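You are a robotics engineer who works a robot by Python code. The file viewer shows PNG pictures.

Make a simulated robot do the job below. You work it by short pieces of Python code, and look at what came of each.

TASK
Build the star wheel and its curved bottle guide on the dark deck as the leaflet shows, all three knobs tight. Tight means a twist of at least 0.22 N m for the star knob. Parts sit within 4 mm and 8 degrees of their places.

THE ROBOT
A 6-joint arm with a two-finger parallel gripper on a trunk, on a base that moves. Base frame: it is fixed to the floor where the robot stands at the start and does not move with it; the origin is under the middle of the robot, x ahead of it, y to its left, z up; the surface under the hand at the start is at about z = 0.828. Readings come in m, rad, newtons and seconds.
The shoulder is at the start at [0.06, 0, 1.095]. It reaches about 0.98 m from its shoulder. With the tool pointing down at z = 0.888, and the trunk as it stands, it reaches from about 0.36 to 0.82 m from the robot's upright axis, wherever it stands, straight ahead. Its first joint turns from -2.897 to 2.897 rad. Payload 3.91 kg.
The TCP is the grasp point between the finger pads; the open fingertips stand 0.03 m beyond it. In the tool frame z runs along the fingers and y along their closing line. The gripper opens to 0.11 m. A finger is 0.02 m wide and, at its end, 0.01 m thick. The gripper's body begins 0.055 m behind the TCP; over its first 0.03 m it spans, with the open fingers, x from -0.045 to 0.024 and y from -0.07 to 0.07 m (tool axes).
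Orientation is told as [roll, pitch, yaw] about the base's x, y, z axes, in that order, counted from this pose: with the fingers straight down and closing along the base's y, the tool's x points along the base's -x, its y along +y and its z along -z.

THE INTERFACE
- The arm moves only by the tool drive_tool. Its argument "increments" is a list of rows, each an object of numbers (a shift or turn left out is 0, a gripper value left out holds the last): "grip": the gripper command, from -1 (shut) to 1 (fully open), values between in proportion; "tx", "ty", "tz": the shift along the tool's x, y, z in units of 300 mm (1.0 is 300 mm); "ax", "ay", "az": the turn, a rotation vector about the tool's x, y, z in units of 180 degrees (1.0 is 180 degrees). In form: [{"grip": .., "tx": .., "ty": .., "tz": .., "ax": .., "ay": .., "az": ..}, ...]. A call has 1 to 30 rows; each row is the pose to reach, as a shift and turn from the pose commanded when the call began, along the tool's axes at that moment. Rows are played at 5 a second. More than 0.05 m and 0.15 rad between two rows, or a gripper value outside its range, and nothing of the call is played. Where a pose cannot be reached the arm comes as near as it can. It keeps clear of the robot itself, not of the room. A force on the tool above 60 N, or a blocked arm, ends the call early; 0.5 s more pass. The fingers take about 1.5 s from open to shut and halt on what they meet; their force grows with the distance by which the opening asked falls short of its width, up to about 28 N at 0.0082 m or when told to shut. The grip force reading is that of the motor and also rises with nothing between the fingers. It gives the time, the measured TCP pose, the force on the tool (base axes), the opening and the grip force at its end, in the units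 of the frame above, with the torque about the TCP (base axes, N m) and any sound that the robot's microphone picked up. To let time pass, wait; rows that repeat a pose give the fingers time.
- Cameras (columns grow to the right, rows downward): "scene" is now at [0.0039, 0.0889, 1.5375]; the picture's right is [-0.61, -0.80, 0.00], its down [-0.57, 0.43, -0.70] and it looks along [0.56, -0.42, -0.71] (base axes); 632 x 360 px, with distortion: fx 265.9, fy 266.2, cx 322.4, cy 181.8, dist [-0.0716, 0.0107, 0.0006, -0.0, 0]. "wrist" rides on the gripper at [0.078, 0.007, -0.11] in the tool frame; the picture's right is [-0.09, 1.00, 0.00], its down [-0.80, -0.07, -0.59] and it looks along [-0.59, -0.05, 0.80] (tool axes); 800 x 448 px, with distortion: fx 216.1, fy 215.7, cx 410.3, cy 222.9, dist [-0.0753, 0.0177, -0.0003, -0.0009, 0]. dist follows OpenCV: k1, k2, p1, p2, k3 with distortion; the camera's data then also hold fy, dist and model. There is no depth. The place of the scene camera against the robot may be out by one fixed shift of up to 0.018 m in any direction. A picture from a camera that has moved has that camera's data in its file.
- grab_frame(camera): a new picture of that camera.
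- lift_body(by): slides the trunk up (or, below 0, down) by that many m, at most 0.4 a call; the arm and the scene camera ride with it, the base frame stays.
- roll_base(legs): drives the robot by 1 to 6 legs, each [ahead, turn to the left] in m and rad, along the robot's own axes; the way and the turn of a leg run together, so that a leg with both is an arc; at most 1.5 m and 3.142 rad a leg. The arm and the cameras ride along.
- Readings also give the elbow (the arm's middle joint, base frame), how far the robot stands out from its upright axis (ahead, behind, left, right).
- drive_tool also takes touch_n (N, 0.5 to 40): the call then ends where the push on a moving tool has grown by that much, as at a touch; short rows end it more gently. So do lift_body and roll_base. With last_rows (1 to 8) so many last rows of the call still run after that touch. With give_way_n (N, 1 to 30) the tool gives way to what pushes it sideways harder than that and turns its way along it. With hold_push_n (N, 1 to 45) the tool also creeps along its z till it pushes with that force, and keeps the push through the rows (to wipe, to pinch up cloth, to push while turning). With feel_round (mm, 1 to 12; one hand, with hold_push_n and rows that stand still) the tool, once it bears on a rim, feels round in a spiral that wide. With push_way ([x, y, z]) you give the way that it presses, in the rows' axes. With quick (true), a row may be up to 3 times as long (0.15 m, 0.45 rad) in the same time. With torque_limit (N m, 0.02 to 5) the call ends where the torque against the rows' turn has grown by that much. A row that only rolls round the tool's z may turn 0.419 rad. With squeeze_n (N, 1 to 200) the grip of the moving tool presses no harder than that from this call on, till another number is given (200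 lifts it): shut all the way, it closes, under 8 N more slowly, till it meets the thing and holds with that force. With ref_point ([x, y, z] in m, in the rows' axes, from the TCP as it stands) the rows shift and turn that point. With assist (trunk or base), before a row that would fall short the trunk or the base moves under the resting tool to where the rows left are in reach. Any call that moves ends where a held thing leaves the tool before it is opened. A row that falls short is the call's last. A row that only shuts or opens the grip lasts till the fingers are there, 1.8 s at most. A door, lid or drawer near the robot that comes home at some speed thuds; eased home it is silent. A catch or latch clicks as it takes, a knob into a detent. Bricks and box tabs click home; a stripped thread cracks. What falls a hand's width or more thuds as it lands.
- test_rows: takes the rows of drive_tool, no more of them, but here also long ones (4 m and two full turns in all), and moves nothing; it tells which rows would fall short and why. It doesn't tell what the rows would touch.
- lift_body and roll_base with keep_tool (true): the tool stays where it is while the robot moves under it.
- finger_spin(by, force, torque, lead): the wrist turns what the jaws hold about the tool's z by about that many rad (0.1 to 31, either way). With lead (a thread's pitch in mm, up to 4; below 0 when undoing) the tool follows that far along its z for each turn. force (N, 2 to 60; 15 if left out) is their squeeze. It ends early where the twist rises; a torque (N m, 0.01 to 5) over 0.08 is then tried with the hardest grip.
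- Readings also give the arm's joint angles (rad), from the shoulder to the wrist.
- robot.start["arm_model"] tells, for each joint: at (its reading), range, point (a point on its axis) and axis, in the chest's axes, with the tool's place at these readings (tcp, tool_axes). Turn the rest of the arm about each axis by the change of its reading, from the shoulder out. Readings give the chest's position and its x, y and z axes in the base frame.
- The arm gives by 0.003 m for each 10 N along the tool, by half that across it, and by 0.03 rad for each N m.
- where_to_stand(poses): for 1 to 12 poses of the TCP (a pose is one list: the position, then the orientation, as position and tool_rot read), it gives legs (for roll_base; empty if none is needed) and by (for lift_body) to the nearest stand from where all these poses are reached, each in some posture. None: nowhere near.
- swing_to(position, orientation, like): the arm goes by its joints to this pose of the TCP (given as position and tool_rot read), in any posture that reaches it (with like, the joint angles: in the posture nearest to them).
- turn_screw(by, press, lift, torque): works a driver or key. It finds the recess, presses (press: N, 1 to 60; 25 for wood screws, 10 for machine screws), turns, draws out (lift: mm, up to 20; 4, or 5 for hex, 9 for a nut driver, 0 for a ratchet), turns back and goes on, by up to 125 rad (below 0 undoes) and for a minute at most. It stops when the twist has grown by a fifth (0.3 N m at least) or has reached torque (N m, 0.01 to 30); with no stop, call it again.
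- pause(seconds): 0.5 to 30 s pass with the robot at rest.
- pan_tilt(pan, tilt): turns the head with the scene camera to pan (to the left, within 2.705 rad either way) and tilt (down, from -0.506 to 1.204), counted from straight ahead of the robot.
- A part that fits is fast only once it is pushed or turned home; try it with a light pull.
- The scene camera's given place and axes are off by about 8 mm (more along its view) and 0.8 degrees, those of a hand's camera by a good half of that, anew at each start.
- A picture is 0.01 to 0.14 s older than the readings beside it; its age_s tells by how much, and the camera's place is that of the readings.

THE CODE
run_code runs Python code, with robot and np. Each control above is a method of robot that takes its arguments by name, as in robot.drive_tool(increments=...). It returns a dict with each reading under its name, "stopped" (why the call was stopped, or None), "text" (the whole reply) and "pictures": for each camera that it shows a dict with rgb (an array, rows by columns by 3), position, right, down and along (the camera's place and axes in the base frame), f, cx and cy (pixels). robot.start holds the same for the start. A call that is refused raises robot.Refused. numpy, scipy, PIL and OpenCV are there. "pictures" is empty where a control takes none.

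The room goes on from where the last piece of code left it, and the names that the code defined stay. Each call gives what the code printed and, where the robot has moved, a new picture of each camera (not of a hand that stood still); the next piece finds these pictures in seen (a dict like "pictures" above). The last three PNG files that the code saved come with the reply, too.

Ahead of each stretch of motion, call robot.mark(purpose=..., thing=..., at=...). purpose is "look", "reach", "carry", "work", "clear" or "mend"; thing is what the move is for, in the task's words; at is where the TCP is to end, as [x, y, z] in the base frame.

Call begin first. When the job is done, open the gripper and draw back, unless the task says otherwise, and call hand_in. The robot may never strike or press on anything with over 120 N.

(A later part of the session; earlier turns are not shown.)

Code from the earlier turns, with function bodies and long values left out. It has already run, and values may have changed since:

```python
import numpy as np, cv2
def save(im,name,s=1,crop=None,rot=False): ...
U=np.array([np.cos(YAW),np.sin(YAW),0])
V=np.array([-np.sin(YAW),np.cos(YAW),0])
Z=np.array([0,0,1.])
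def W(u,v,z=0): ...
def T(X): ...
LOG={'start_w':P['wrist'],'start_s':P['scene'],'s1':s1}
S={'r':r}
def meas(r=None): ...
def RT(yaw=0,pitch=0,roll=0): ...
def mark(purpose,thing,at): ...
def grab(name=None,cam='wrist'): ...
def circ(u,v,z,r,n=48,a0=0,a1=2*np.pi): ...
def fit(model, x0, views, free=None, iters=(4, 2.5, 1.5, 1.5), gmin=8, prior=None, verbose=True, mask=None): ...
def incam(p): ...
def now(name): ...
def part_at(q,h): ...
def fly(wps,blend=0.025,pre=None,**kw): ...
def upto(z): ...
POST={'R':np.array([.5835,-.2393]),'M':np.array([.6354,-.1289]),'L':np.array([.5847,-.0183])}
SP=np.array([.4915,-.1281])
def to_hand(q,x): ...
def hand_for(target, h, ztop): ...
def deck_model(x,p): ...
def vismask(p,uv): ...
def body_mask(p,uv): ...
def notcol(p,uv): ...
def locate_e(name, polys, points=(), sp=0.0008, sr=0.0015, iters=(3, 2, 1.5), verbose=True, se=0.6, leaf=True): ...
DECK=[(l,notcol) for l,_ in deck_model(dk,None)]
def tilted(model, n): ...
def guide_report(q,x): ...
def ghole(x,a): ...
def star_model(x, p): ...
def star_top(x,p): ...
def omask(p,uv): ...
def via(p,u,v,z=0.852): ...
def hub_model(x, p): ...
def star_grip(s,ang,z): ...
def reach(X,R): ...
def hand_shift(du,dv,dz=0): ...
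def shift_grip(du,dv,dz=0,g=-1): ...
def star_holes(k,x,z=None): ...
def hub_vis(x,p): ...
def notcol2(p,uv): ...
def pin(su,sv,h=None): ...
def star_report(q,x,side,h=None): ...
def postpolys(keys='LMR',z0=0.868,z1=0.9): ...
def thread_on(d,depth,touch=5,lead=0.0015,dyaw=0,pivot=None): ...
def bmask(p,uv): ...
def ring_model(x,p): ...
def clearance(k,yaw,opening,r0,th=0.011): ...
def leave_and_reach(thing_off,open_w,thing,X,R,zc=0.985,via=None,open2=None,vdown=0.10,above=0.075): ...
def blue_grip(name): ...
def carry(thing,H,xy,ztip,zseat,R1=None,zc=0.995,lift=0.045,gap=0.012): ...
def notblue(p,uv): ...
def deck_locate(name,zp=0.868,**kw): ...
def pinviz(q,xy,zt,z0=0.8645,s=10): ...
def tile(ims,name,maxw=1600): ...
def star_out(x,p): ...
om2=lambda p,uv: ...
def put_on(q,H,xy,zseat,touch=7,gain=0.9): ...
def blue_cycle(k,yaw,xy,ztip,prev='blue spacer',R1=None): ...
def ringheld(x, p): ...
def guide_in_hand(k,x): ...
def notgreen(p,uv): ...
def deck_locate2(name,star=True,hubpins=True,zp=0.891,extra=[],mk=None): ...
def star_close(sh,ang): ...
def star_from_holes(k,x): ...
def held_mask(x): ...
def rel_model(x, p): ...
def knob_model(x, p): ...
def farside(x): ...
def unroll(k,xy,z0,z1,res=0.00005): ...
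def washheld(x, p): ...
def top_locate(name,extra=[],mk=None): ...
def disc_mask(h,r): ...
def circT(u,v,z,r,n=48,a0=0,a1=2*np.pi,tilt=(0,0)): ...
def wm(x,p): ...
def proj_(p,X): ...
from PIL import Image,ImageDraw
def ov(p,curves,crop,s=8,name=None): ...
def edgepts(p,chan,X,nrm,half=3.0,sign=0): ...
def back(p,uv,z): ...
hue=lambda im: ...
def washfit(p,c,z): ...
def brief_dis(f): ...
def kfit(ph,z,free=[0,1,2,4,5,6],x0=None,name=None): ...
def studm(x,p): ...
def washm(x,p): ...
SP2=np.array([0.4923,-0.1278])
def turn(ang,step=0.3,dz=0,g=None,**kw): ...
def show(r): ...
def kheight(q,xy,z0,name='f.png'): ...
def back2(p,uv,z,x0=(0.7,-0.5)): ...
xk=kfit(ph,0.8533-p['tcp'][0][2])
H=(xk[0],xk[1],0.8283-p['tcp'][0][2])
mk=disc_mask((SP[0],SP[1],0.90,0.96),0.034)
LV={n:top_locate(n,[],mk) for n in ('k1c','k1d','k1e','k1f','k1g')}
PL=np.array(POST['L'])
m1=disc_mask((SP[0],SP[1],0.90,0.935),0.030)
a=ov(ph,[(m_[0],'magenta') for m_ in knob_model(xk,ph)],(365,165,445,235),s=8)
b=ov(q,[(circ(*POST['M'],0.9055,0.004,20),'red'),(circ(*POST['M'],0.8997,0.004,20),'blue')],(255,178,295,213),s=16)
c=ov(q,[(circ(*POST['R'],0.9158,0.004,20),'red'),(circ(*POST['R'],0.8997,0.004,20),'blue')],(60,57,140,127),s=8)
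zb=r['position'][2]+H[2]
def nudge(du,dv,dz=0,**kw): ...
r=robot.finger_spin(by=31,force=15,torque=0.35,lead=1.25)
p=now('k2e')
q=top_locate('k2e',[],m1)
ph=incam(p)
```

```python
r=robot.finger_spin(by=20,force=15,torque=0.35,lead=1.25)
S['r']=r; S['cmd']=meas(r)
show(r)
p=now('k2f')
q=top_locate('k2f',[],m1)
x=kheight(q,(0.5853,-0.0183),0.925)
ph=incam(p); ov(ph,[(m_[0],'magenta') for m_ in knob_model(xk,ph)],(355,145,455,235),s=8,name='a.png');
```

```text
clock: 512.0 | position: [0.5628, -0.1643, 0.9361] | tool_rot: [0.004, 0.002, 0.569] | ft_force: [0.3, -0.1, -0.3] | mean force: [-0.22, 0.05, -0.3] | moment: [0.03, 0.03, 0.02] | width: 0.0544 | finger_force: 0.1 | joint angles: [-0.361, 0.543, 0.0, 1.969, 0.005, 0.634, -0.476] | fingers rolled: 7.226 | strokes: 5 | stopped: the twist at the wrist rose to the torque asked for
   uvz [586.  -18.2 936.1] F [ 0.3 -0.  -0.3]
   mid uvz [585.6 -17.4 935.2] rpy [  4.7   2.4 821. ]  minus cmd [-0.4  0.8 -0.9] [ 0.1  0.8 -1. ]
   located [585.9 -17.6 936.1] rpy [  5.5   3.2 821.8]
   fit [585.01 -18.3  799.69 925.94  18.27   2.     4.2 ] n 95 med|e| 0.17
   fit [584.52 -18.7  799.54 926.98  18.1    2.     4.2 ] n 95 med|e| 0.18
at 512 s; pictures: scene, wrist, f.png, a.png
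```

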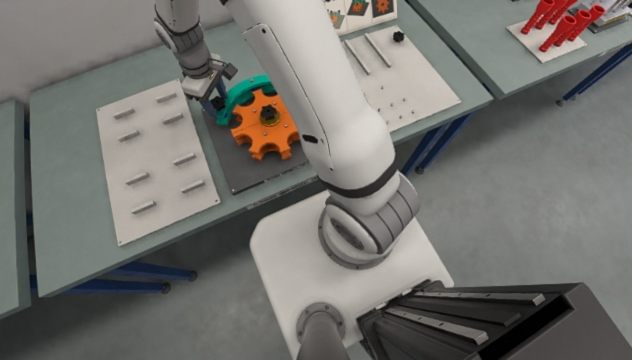

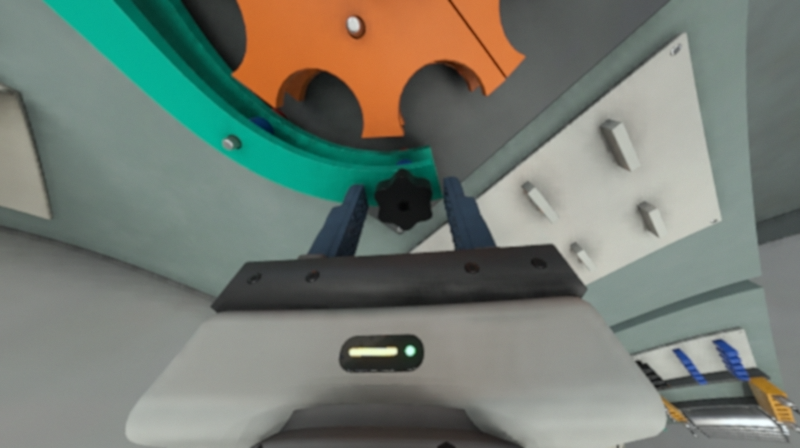

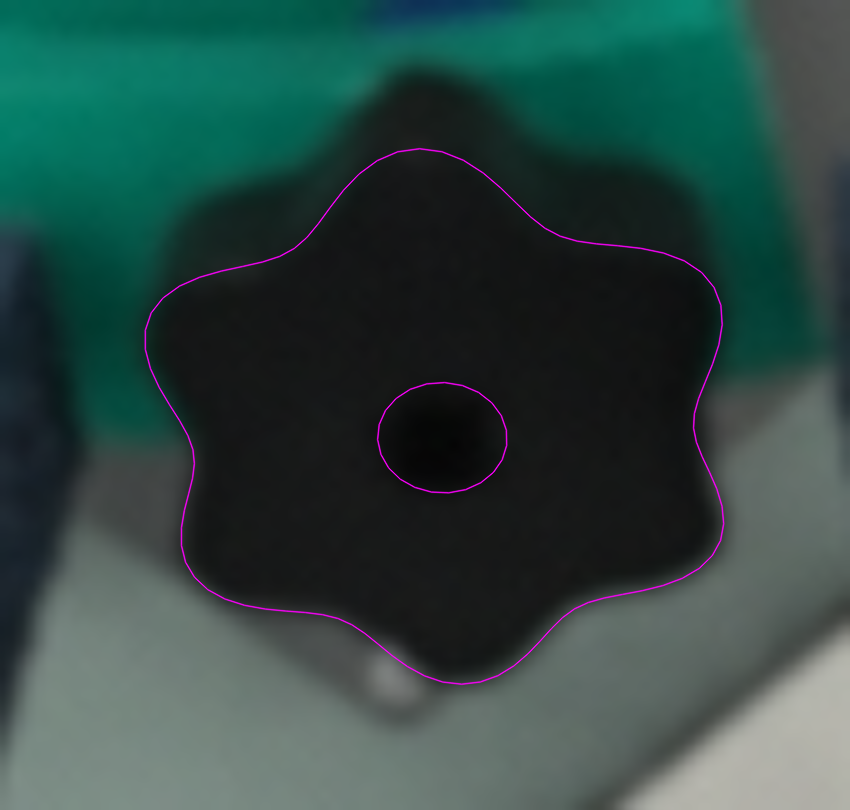

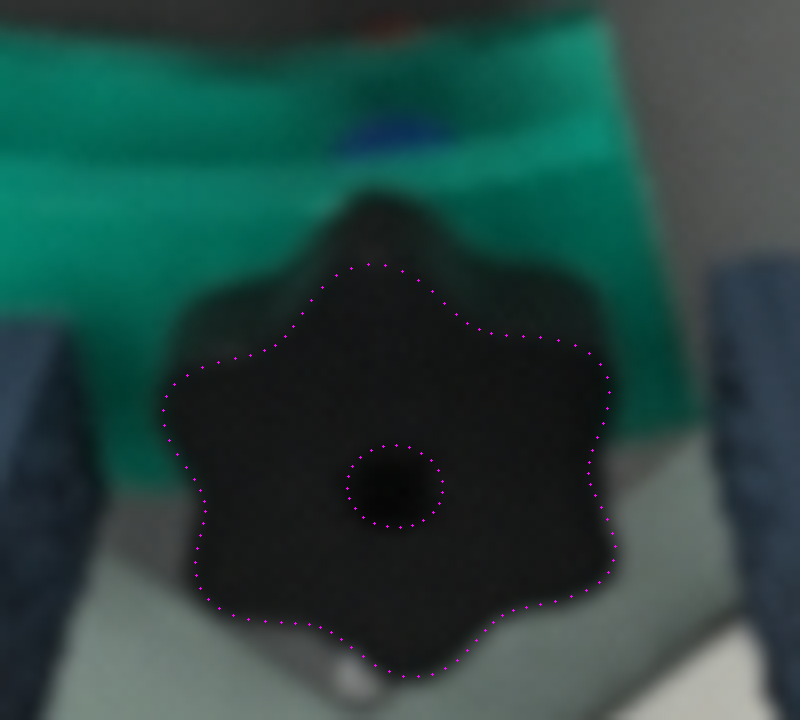

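```python
S['cmd']=(p['tcp'][0].copy(),p['tcp'][1].copy())
k=np.array([0.6642,-0.6632]); R1=RT(np.radians(27)); X=W(*k,0.866)
mark('reach','guide knob',X)
Rc=S['cmd'][1]
r=fly([(upto(0.985),Rc),(W(k[0]-0.006,k[1]+0.04,0.972),R1),(W(*k,0.935),R1),(X,R1,0.09)])
p=now('k3a'); ph=incam(p)
xk=kfit(ph,0.8533-p['tcp'][0][2],name='f.png')
kfit(ph,0.8533-p['tcp'][0][2],free=[0,1,2,3,5,6],x0=np.array([xk[0],xk[1],xk[2],xk[3],0.01815,0.002,0.0041]));
```

```text
rows 22
t=516.8 uvz [ 663.5 -663.1  866.1] rpy [-0.    -0.001  0.47 ] F [ 0.2  0.1 -0.4] M [-0.01  0.03  0.02] w 0.0544 gf 0.2 q [0.716, 1.145, 0.0, 0.958, 0.0, 1.038, -1.199] chest z 1.0952
   meas-cmd mm [-0.7  0.1  0.1] mrad [ 0.5 -0.9 -1.2]
   mid uvz [ 663.7 -663.6  865.4] rpy [ -0.7  -0.7 470.2]  minus cmd [-0.5 -0.4 -0.6] [-0.3 -0.9 -1.1]
   fit [ -0.89  -0.33   4.26 -12.1   18.14   2.05   4.  ] n 121 med|e| 0.16
   fit [ -0.83  -0.34   4.26 -12.19  18.15   2.06   4.  ] n 121 med|e| 0.16
at 517 s; pictures: scene, wrist, f.png
```

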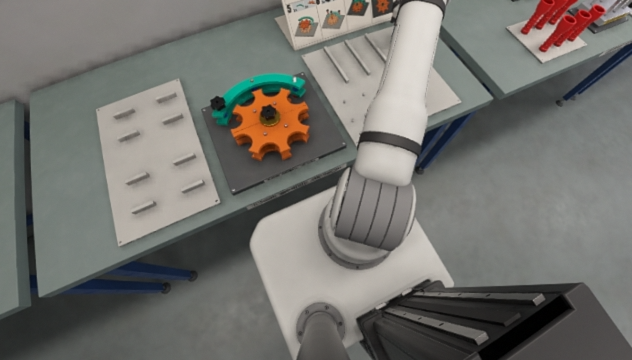

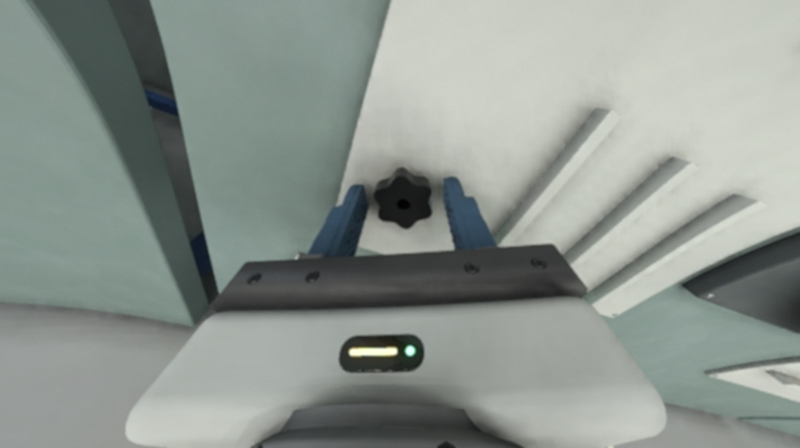

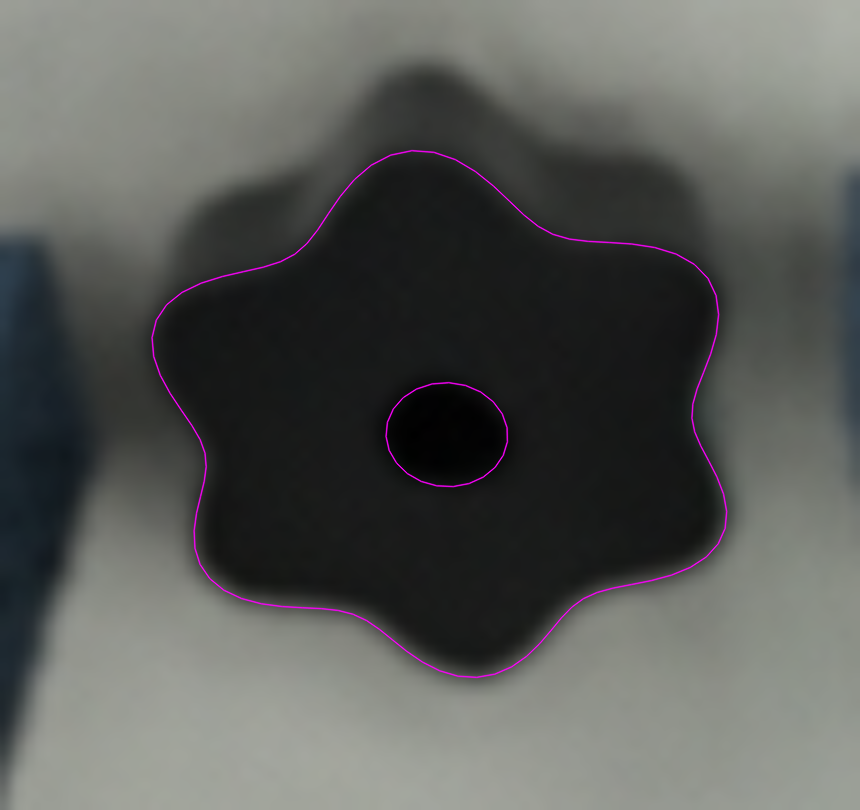

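```python
r=shift_grip(-0.0005,-0.0002)
p=now('k3b'); ph=incam(p)
xk=kfit(ph,0.8533-p['tcp'][0][2])
H=(xk[0]+0.0002,xk[1],0.8283-p['tcp'][0][2]); print(np.round(np.array(H)*1000,1))
PR=np.array([0.5840,-0.2388])
if 0.033<r['width']<0.038:
    r=carry('guide knob',H,PR,0.9158,0.8997,R1=RT(np.radians(22)),zc=0.99,gap=0.009)
    p=now('k3c'); ph=incam(p)
    q=top_locate('k3c',[],m1)
    print(np.round(part_at(q,H)*1000,1))
    a=ov(ph,[(m_[0],'magenta') for m_ in knob_model(xk,ph)],(365,165,445,235),s=8,name='a.png')
    ov(q,[(l,'red') for l,_ in DECK]+[(circ(*pin(a_,b_),0.9045,0.0032,14),'blue') for a_ in (1,-1) for b_ in (1,-1)]+[(circ(*POST['M'],0.9055,0.004,20),'red')],(250,0,750,280),s=3,name='b.png');
```

```text
t=517.7 uvz [ 664.1 -664.1  866.3] rpy [-0.002 -0.001  0.47 ] F [0.3 1.1 0.3] M [ 0.01 -0.02  0.01] w 0.0352 gf 28.3 q [0.717, 1.145, 0.0, 0.953, 0.0, 1.042, -1.201] chest z 1.0951
   meas-cmd mm [ 0.2 -0.5  0.3] mrad [-1.3 -1.8 -1.2]
   mid uvz [ 663.6 -664.3  866.5] rpy [ -1.6  -1.4 469.8]  minus cmd [-0.2 -0.7  0.5] [-0.7 -2.  -1.5]
   fit [ -0.13  -0.15  -4.86 -13.21  18.13   2.01   3.97] n 113 med|e| 0.15
[  0.1  -0.2 -38.2]
   rows 16
t=521.5 uvz [ 585.4 -239.   963.2] rpy [0.    0.002 0.379] F [-0.1 -0.  -0.1] M [ 0.01 -0.02  0.  ] w 0.0352 gf 28.3 q [0.106, 0.443, 0.0, 2.047, -0.002, 0.653, -0.497] chest z 1.0951
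   meas-cmd mm [ 0.9 -0.   0.2] mrad [-0.7  1.9 -5. ]
   mid uvz [ 585.4 -239.1  962.2] rpy [ -0.5   1.5 380.3]  minus cmd [ 0.9 -0.1 -0.8] [-1.   1.2 -3.6]
   located [ 585.1 -239.5  962.4] rpy [-1.000e-01  5.000e-01  3.796e+02]
[ 585.2 -239.6  924.2]
at 522 s; pictures: scene, wrist, a.png, b.png
```

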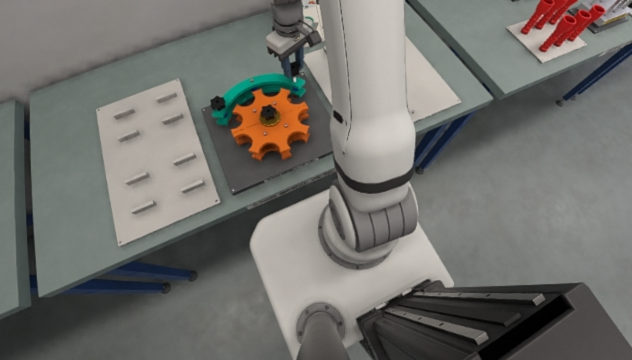

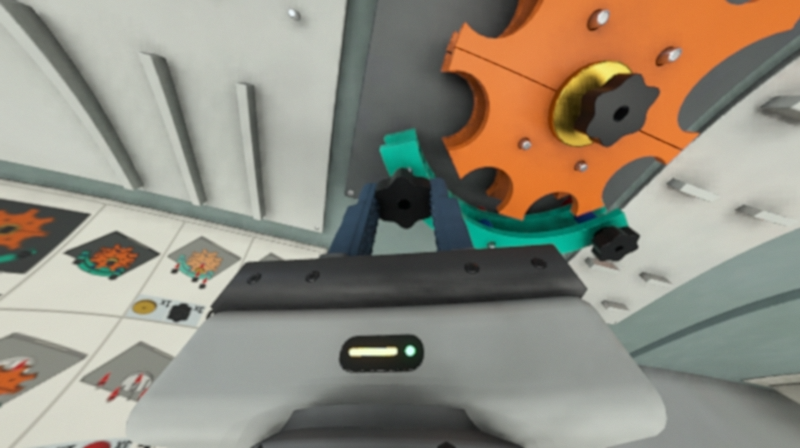

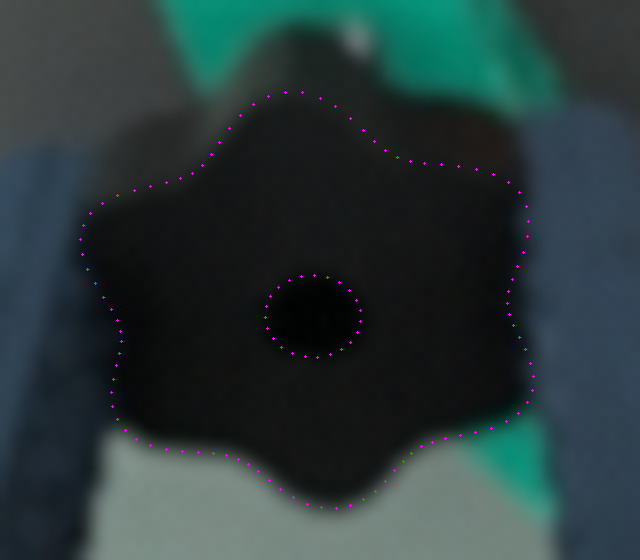

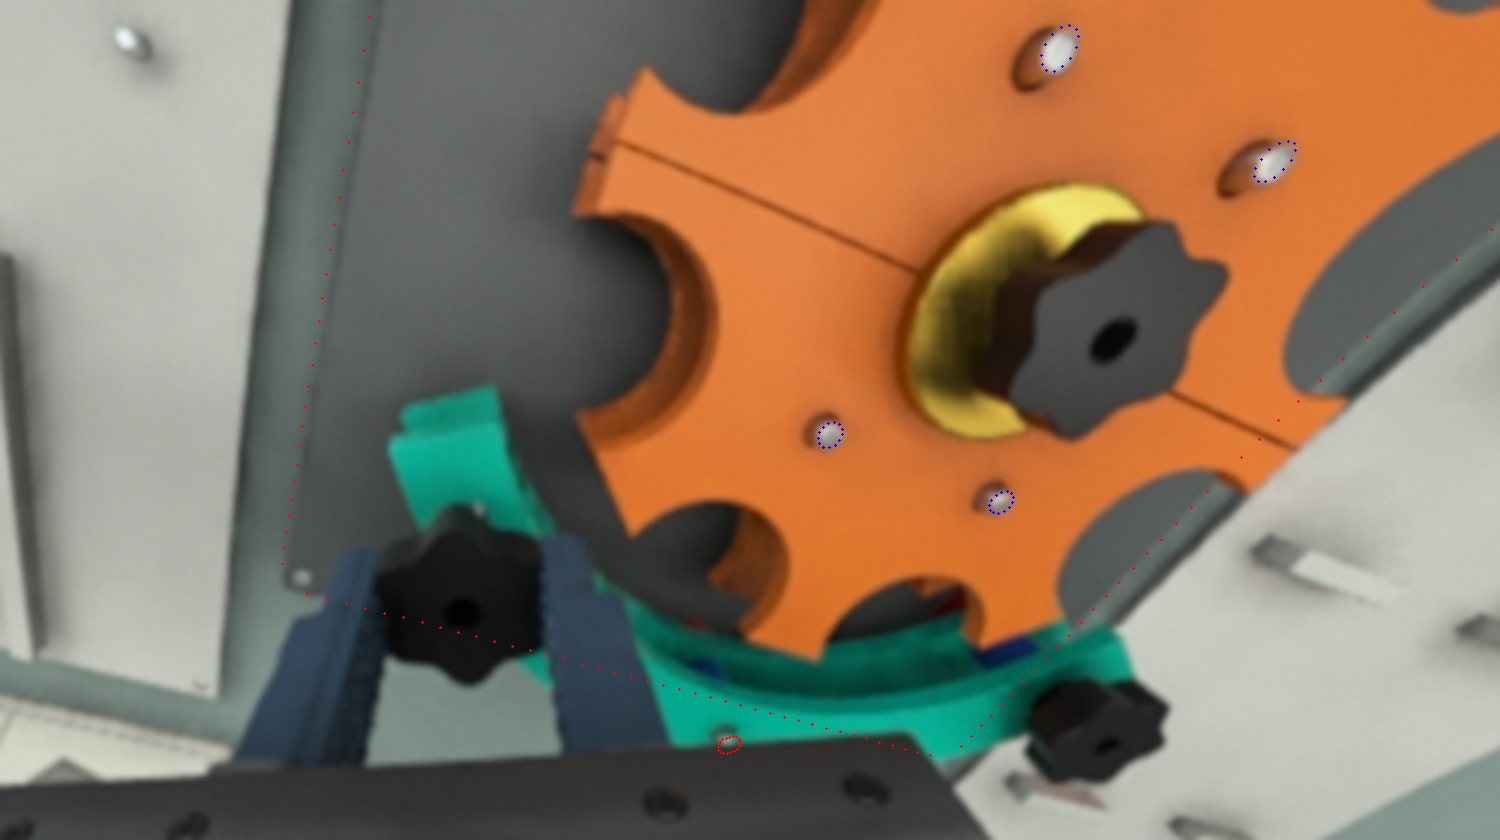

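```python
a=ov(q,[(circ(*PR,0.8997,0.004,40),'red'),(circ(*PR,0.8997,0.0048,40),'blue'),(circ(0.5852,-0.2396,0.8997,0.004,40),'yellow')],(385,155,425,190),s=24,name='a.png')
# post R from the earlier side views
def postm(x,p):
    u,v,zt,r=x
    c=T(p['position']); a=np.arctan2(v-c[1],u-c[0])
    d=np.hypot(v-c[1],u-c[0]); b=np.arccos(r/d)
    out=[]
    for s_ in (1,-1):
        t=a+np.pi+s_*b
        out.append((np.array([W(u+r*np.cos(t),v+r*np.sin(t),z) for z in np.linspace(0.902,0.909,10)]),notgreen))
    return out
vs=[LV[n] for n in ('k1c','k1d','k1e','k1f','k1g')]+[top_locate('k2c',[],m1)]
x=fit(postm,np.array([0.584,-0.2388,0.9158,0.004]),vs,free=[0,1,3],verbose=True,gmin=4)
```

```text
located [583.9 -18.3 963. ] rpy [  2.5  -3.8 384.8]
Traceback (most recent call last):
  File "code137", line 13, in <module>
    x=fit(postm,np.array([0.584,-0.2388,0.9158,0.004]),vs,free=[0,1,3],verbose=True,gmin=4)
  File "code16", line 25, in fit
    d,g=find_edges(p,uv,n,rng,chan); ok=g>gmin
        ~~~~~~~~~~^^^^^^^^^^^^^^^^^
  File "code16", line 12, in find_edges
    g=np.linalg.norm(d,axis=-1) if chan is None else np.maximum(d@np.array(chan,float),0)
                                                                  ~~~~~~~~^^^^^^^^^^^^
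TypeError: float() argument must be a string or a real number, not 'function'
at 522 s; pictures: a.png
```

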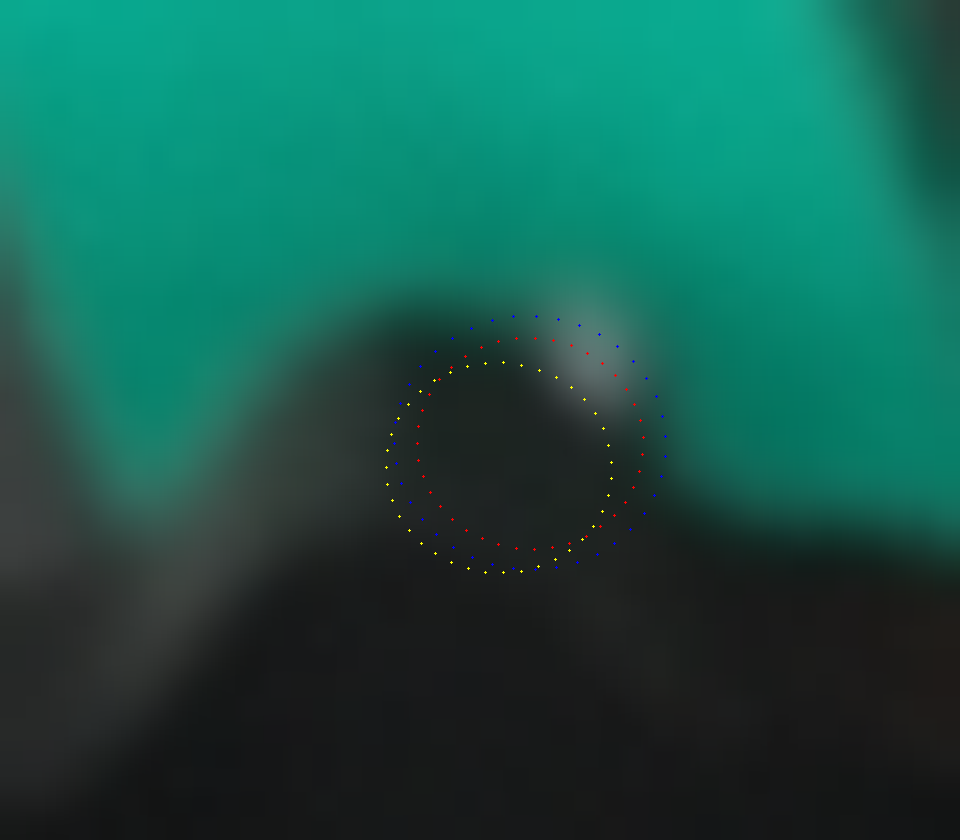

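```python
r=thread_on((-0.0013,0.0010),0.022,touch=4,lead=0.003)
zb=r['position'][2]+H[2]; print('bottom z',round(zb*1000,1))
if zb<0.918:
    mark('work','guide knob',W(*PR,0.8997-H[2]))
    r=turn(3.1,hold_push_n=5,torque_limit=0.25)
    show(r)
    p=now('k3d')
    q=top_locate('k3d',[],m1)
    print(np.round(part_at(q,H)*1000,1))
    ph=incam(p); ov(ph,[(m_[0],'magenta') for m_ in knob_model(xk,ph)],(355,145,455,235),s=8,name='a.png')
```

```text
t=523.3 uvz [ 583.9 -239.   944.5] rpy [-0.001  0.003  0.383] F [-0.3  1.2  0.4] M [-0.01 -0.02 -0.03] w 0.0352 gf 27.2 q [0.105, 0.48, 0.0, 2.061, -0.003, 0.602, -0.496] chest z 1.0951
   >> stopped in row 5: the force on the tool changed by as much as was asked; the commanded pose now lies on the row's line, as far along as the tool got
   meas-cmd mm [ 0.7 -1.1 -0.1] mrad [-2.   2.4 -1. ]
bottom z 906.3
clock: 525.9 | position: [0.5067, -0.377, 0.9434] | tool_rot: [0.001, 0.001, -2.969] | ft_force: [0.2, -1.1, 6.3] | moment: [-0.03, 0.07, 0.01] | width: 0.0352 | finger_force: 28.0 | joint angles: [0.105, 0.482, 0.0, 2.061, 0.002, 0.599, 2.599] | joints allow a turn about the tool's z of: [0.349, -5.585]
   uvz [ 584.9 -238.2  943.4] F [ 0.5 -1.   6.3]
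   mid uvz [ 584.5 -239.3  942.8] rpy [-2.0000e-01  7.0000e-01 -2.7175e+03]  minus cmd [-0.4 -1.1 -0.6] [ 0.9  0.8 -1.5]
   located [ 585.2 -239.5  943.4] rpy [ 5.0000e-01  8.0000e-01 -2.7161e+03]
[ 585.1 -239.4  905.2]
at 526 s; pictures: scene, wrist, a.png
```

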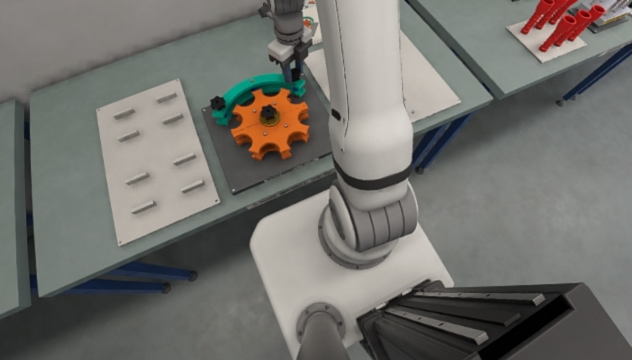

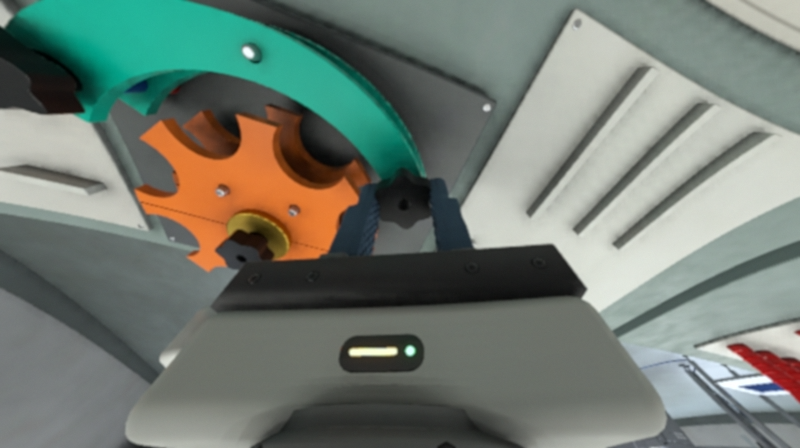

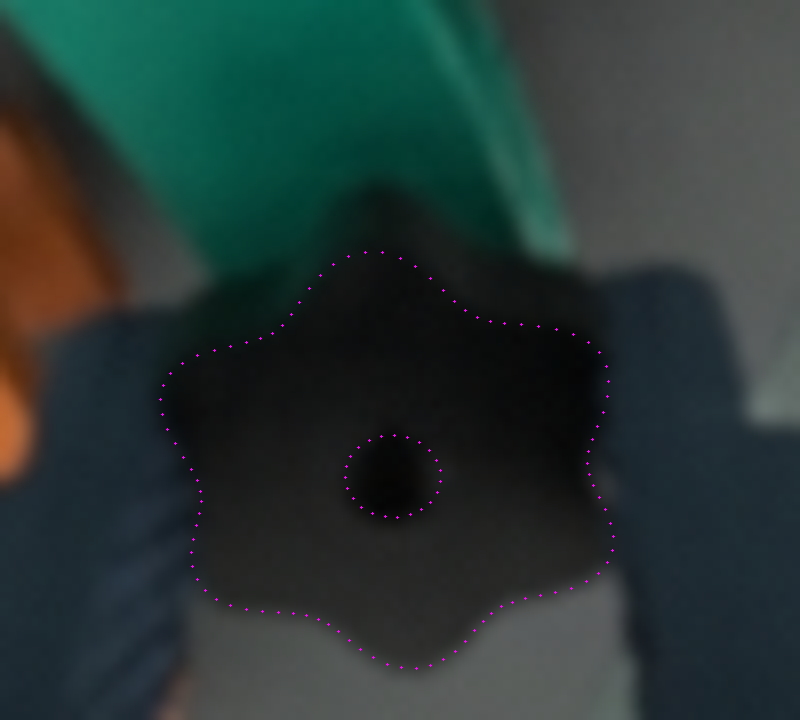

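```python
for i in range(2):
    r=robot.finger_spin(by=31 if i==0 else 20,force=15,torque=0.35,lead=1.25)
    S['r']=r; S['cmd']=meas(r)
    show(r)
    if r['stopped']: break
p=now('k3e')
q=top_locate('k3e',[],m1)
x=kheight(q,(0.5843,-0.239),0.925)
```

```text
clock: 584.7 | position: [0.5056, -0.3765, 0.9393] | tool_rot: [0.007, 0.004, -2.983] | ft_force: [0.1, 0.0, 0.1] | mean force: [-0.07, 0.05, -0.11] | moment: [-0.05, -0.01, -0.02] | width: 0.0548 | finger_force: 0.1 | joint angles: [0.103, 0.487, 0.0, 2.066, -0.009, 0.581, 2.623] | fingers rolled: 15.708 | strokes: 6
   uvz [ 583.7 -238.   939.3] F [0.1 0.  0.1]
clock: 628.4 | position: [0.5055, -0.3765, 0.9363] | tool_rot: [-0.005, -0.002, 0.535] | ft_force: [0.1, -0.2, 0.3] | mean force: [-0.09, 0.08, -0.01] | moment: [0.02, 0.01, -0.03] | width: 0.0547 | finger_force: 0.1 | joint angles: [0.105, 0.492, 0.0, 2.066, -0.002, 0.578, -0.906] | fingers rolled: 6.772 | strokes: 5 | stopped: the twist at the wrist rose to the torque asked for
   uvz [ 583.6 -238.   936.3] F [ 0.1 -0.2  0.3]
   mid uvz [ 583.3 -238.5  935.8] rpy [ -5.5  -2.9 788.3]  minus cmd [-0.3 -0.5 -0.5] [ 0.3 -1.   0.3]
   located [ 584.2 -239.1  935.5] rpy [ -3.1  -1.7 788.6]
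   fit [ 584.3  -239.17  798.81  923.89   18.37    2.      4.2 ] n 106 med|e| 0.21
   fit [ 583.47 -239.79  798.58  925.57   18.1     2.      4.2 ] n 106 med|e| 0.21
at 628 s; pictures: scene, wrist, f.png
```

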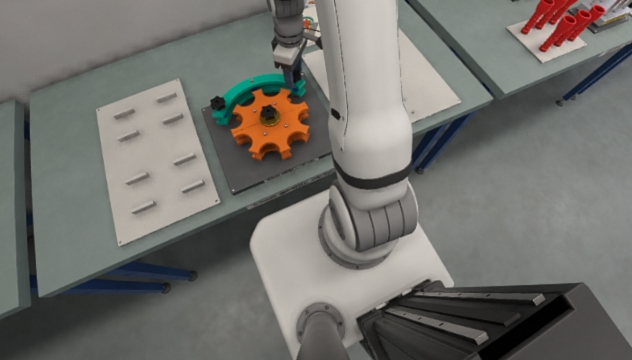

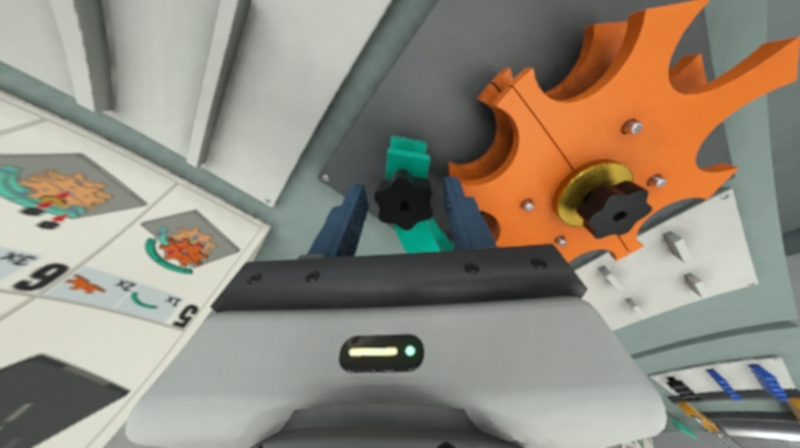

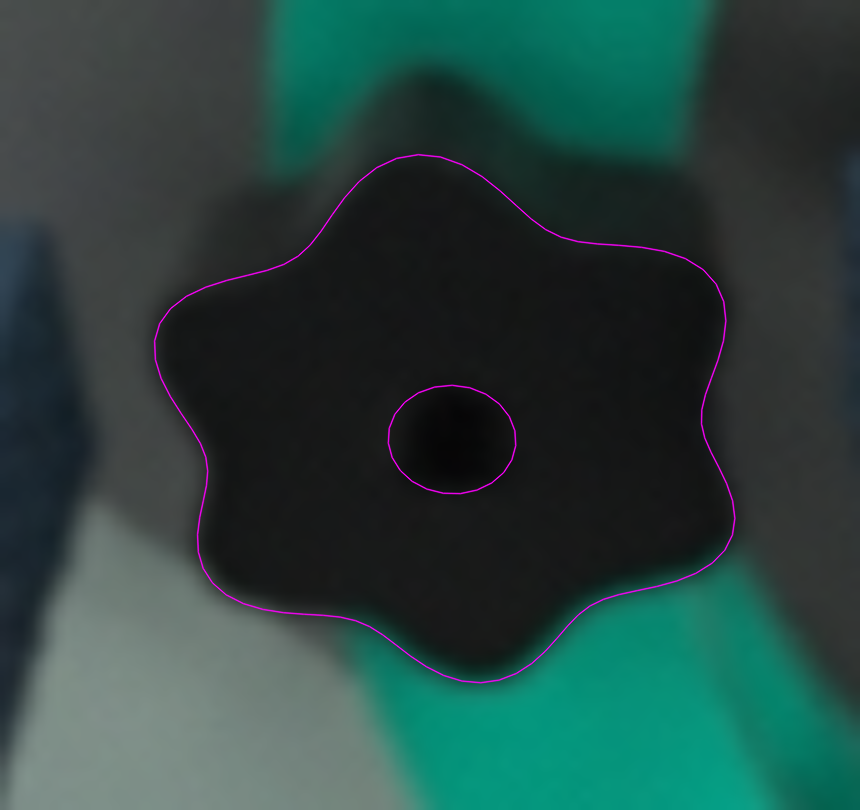

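```python
S['cmd']=(p['tcp'][0].copy(),p['tcp'][1].copy())
Rc=S['cmd'][1]; X=W(0.555,-0.19,1.07)
mark('clear','guide knob',X)
r=fly([(upto(0.99),Rc),(X,RT(np.radians(22)),None,1.0)])
p=now('end')
save(p['rgb'],'end.png',2)
s=grab('end_s','scene'); save(s['rgb'],'end_s.png',8,(195,55,345,195))
save(LOG['leafA']['rgb'],'leaf.png',2)
```

```text
rows 7
t=630.4 uvz [ 554.7 -188.8 1071. ] rpy [-0.003  0.001  0.388] F [ 0.6  0.7 -0.2] M [0.01 0.01 0.03] w 0.1101 gf 0.0 q [-0.002, 0.194, 0.0, 2.058, -0.003, 0.887, -0.396] chest z 1.0951
   meas-cmd mm [-0.3  1.2  1. ] mrad [-3.2 -0.2  4. ]
   mid uvz [ 554.3 -189.2 1070.7] rpy [-2.800e+00 -3.000e-01  3.888e+02]  minus cmd [-0.7  0.8  0.7] [-2.5 -1.4  4.8]
at 630 s; pictures: scene, wrist, end.png, end_s.png, leaf.png
```

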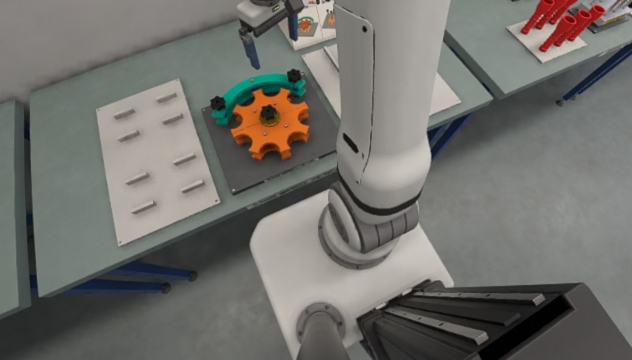

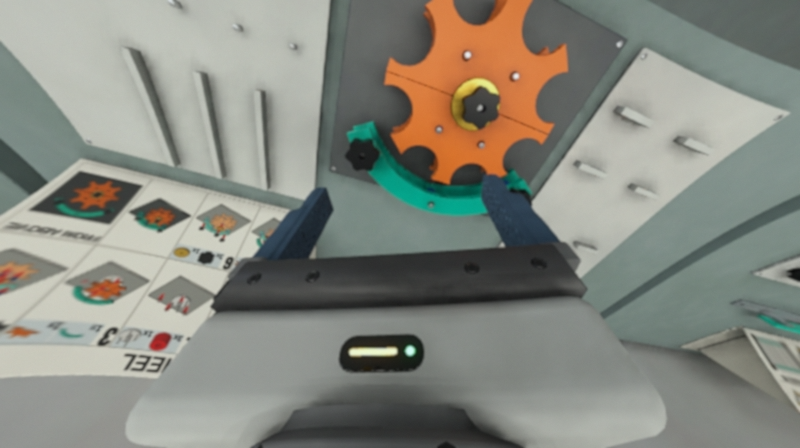

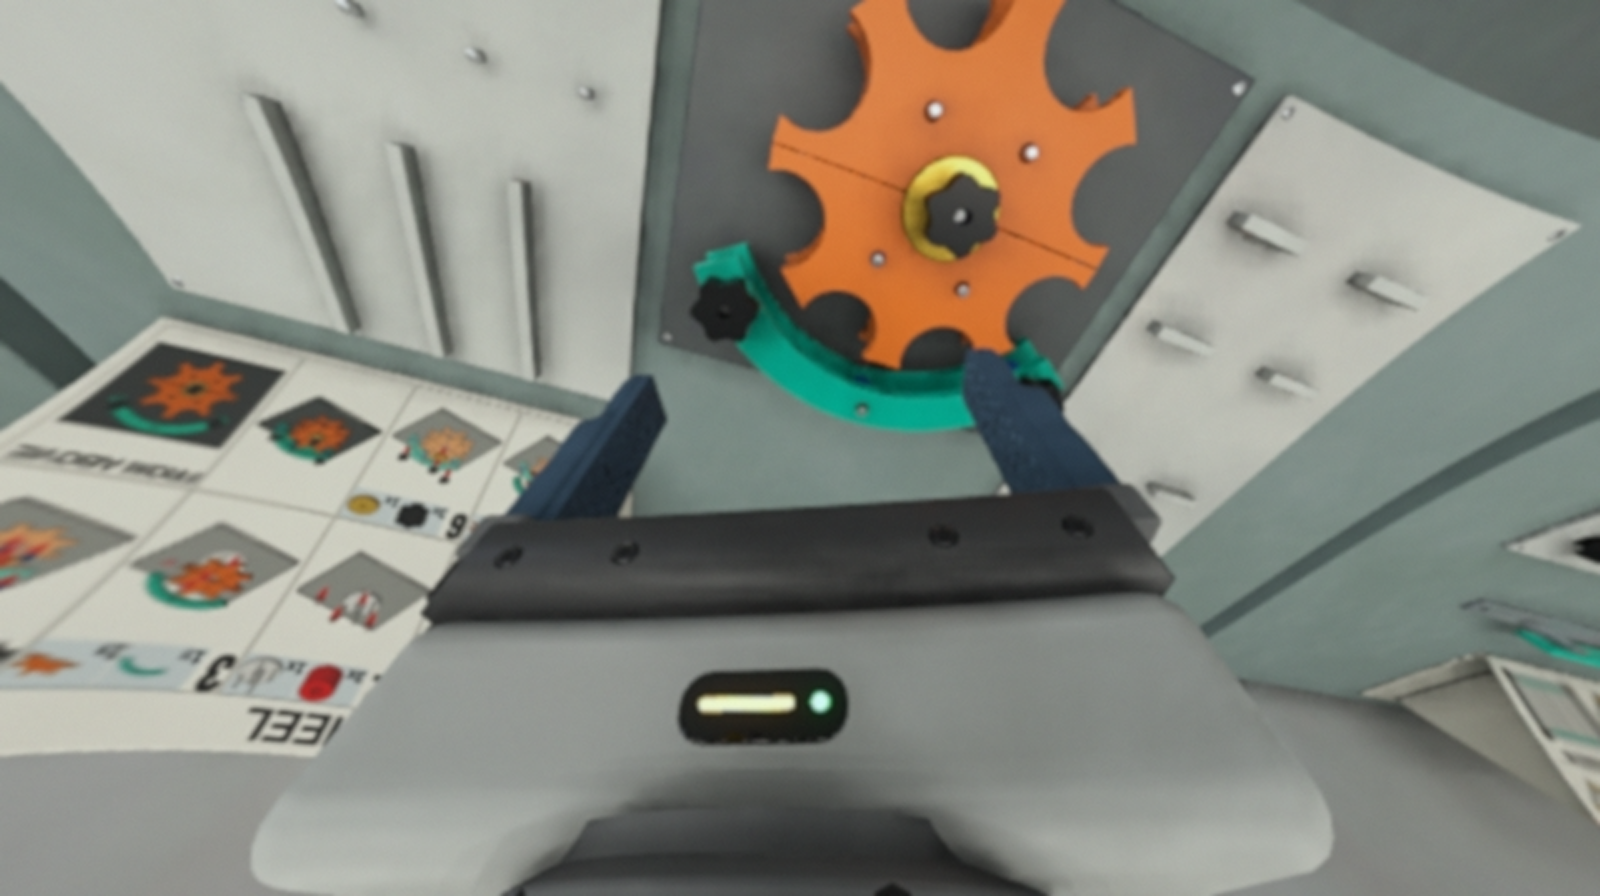

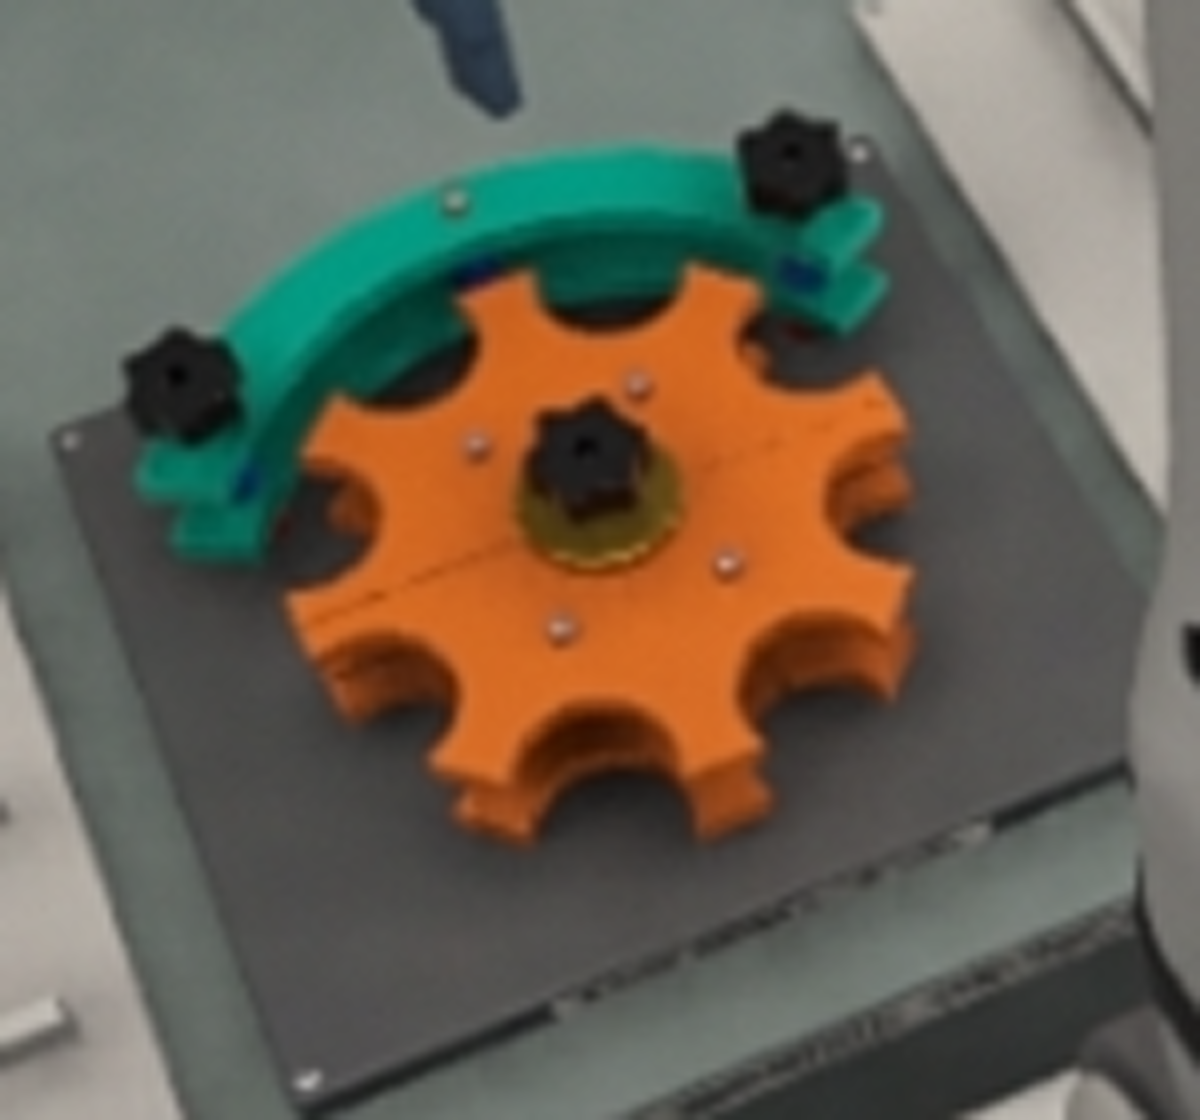

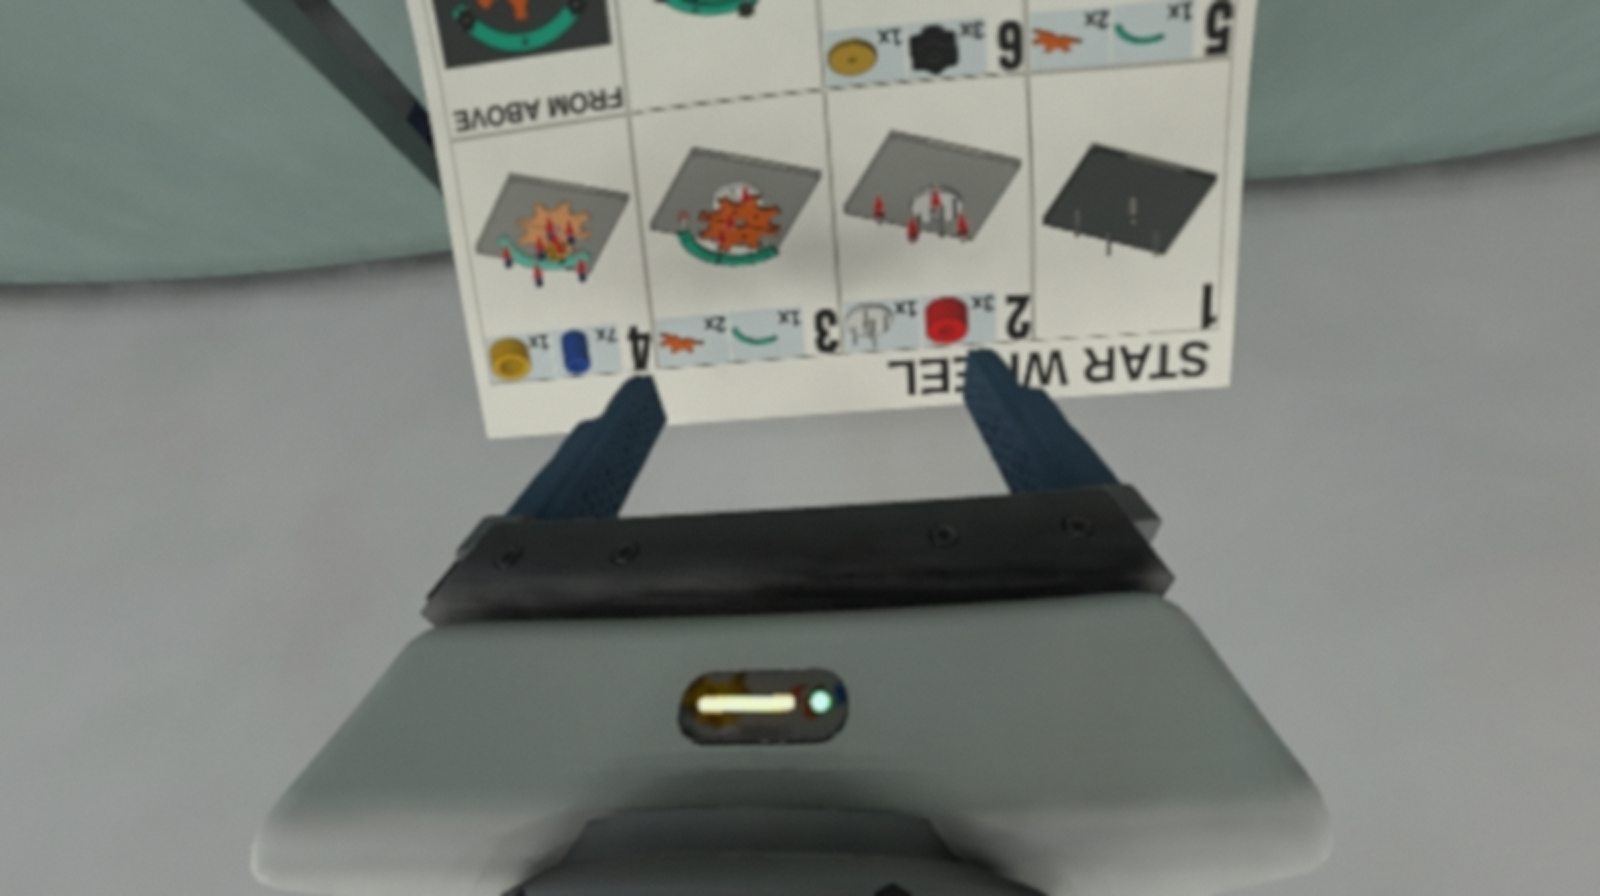

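```python
qe=top_locate('end',[],m1); q3c=top_locate('k3c',[],m1); q3e=top_locate('k3e',[],m1); q3d=top_locate('k3d',[],m1)
def pinsm(x,p):
    out=[]
    for a_ in (1,-1):
        for b_ in (1,-1):
            d=np.array(pin(a_,b_))-SP; c_,s_=np.cos(x[2]),np.sin(x[2])
            out.append((circ(x[0]+c_*d[0]-s_*d[1],x[1]+s_*d[0]+c_*d[1],0.9045,0.0032,14),None))
    return out
print('hub pins u,v,angle(mrad):'); fit(pinsm,np.array([*SP,0.0]),[qe,q3c,q3e],free=[0,1,2],verbose=True)
print('star knob'); x=fit(knob_model,np.array([*SP2,0.405,0.9324,0.0182,0.002,0.0041]),[qe,q3c,q3e,top_locate('k1g',[],mk)],free=[0,1,2,3,4],verbose=True,gmin=5)
print('right knob'); x=fit(knob_model,np.array([0.5843,-0.239,0.799,0.925,0.0182,0.002,0.0041]),[qe,q3e],free=[0,1,2,3,4],verbose=True,gmin=5)
print('left knob'); x=fit(knob_model,np.array([0.585,-0.0183,0.7997,0.925,0.0182,0.002,0.0041]),[top_locate('k2f',[],m1),q3c],free=[0,1,2,3,4],verbose=True,gmin=5)
pts=lambda u,v,a,z:[(m_[0],'magenta') for m_ in knob_model(np.array([u,v,a,z,0.0182,0.002,0.0041]),q3c)]
ov(q3c,pts(*SP2,0.405,0.9318)+pts(0.585,-0.0183,0.7997,0.9247),(530,40,690,280),s=5,name='a.png');
```

```text
located [ 554.6 -189.7 1070.8] rpy [-2.900e+00  3.000e-01  3.884e+02]
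   located [ 585.1 -239.5  962.4] rpy [-1.000e-01  5.000e-01  3.796e+02]
   located [ 584.2 -239.1  935.5] rpy [ -3.1  -1.7 788.6]
   located [ 585.2 -239.5  943.4] rpy [ 5.0000e-01  8.0000e-01 -2.7161e+03]
hub pins u,v,angle(mrad):
   fit [ 491.33 -128.06   -3.9 ] n 147 med|e| 0.36
star knob
   located [ 492.2 -127.9  943.5] rpy [ -2.   -4.7 419.8]
   fit [ 492.46 -127.94  405.3   931.91   18.47    2.      4.1 ] n 407 med|e| 0.24
right knob
   fit [ 584.31 -239.06  797.95  923.67   18.37    2.      4.1 ] n 187 med|e| 0.26
left knob
   located [585.9 -17.6 936.1] rpy [  5.5   3.2 821.8]
   fit [586.57 -16.97 800.24 922.55  18.8    2.     4.1 ] n 201 med|e| 0.22
at 630 s; pictures: a.png
```

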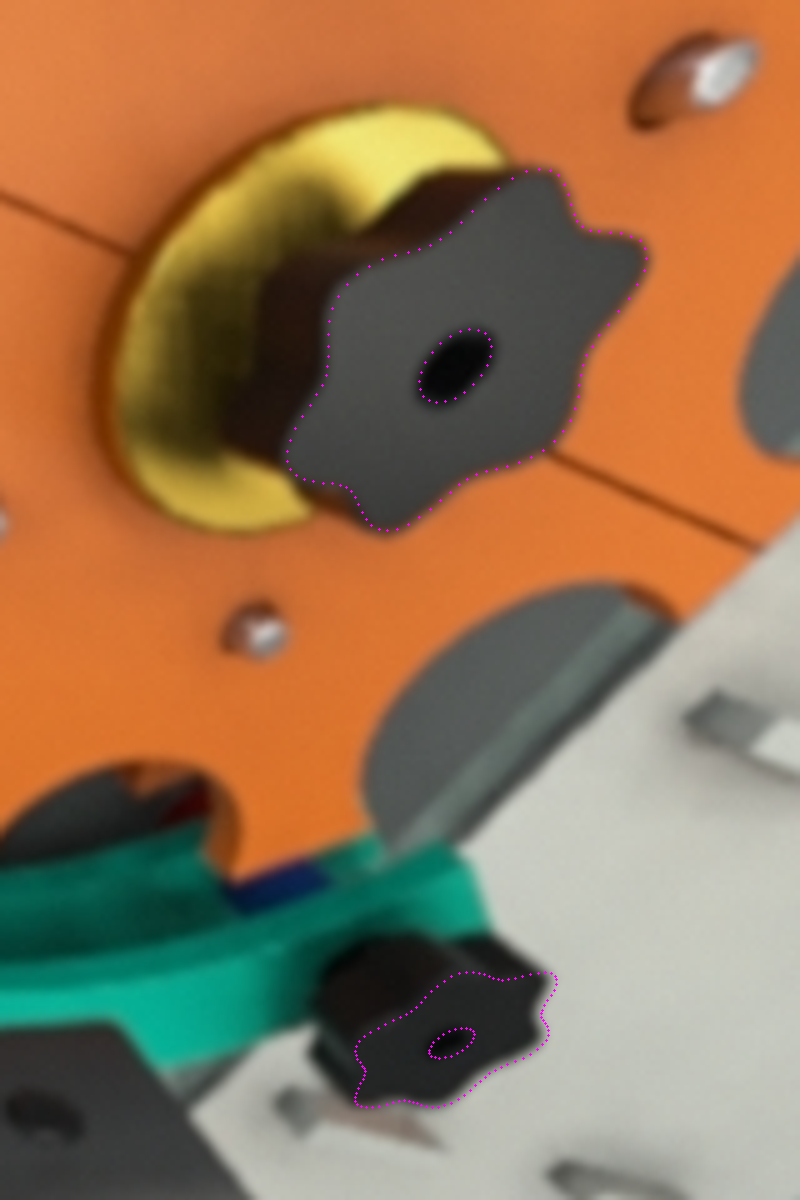

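Request:
hand_in()

```text
Handed in.
```

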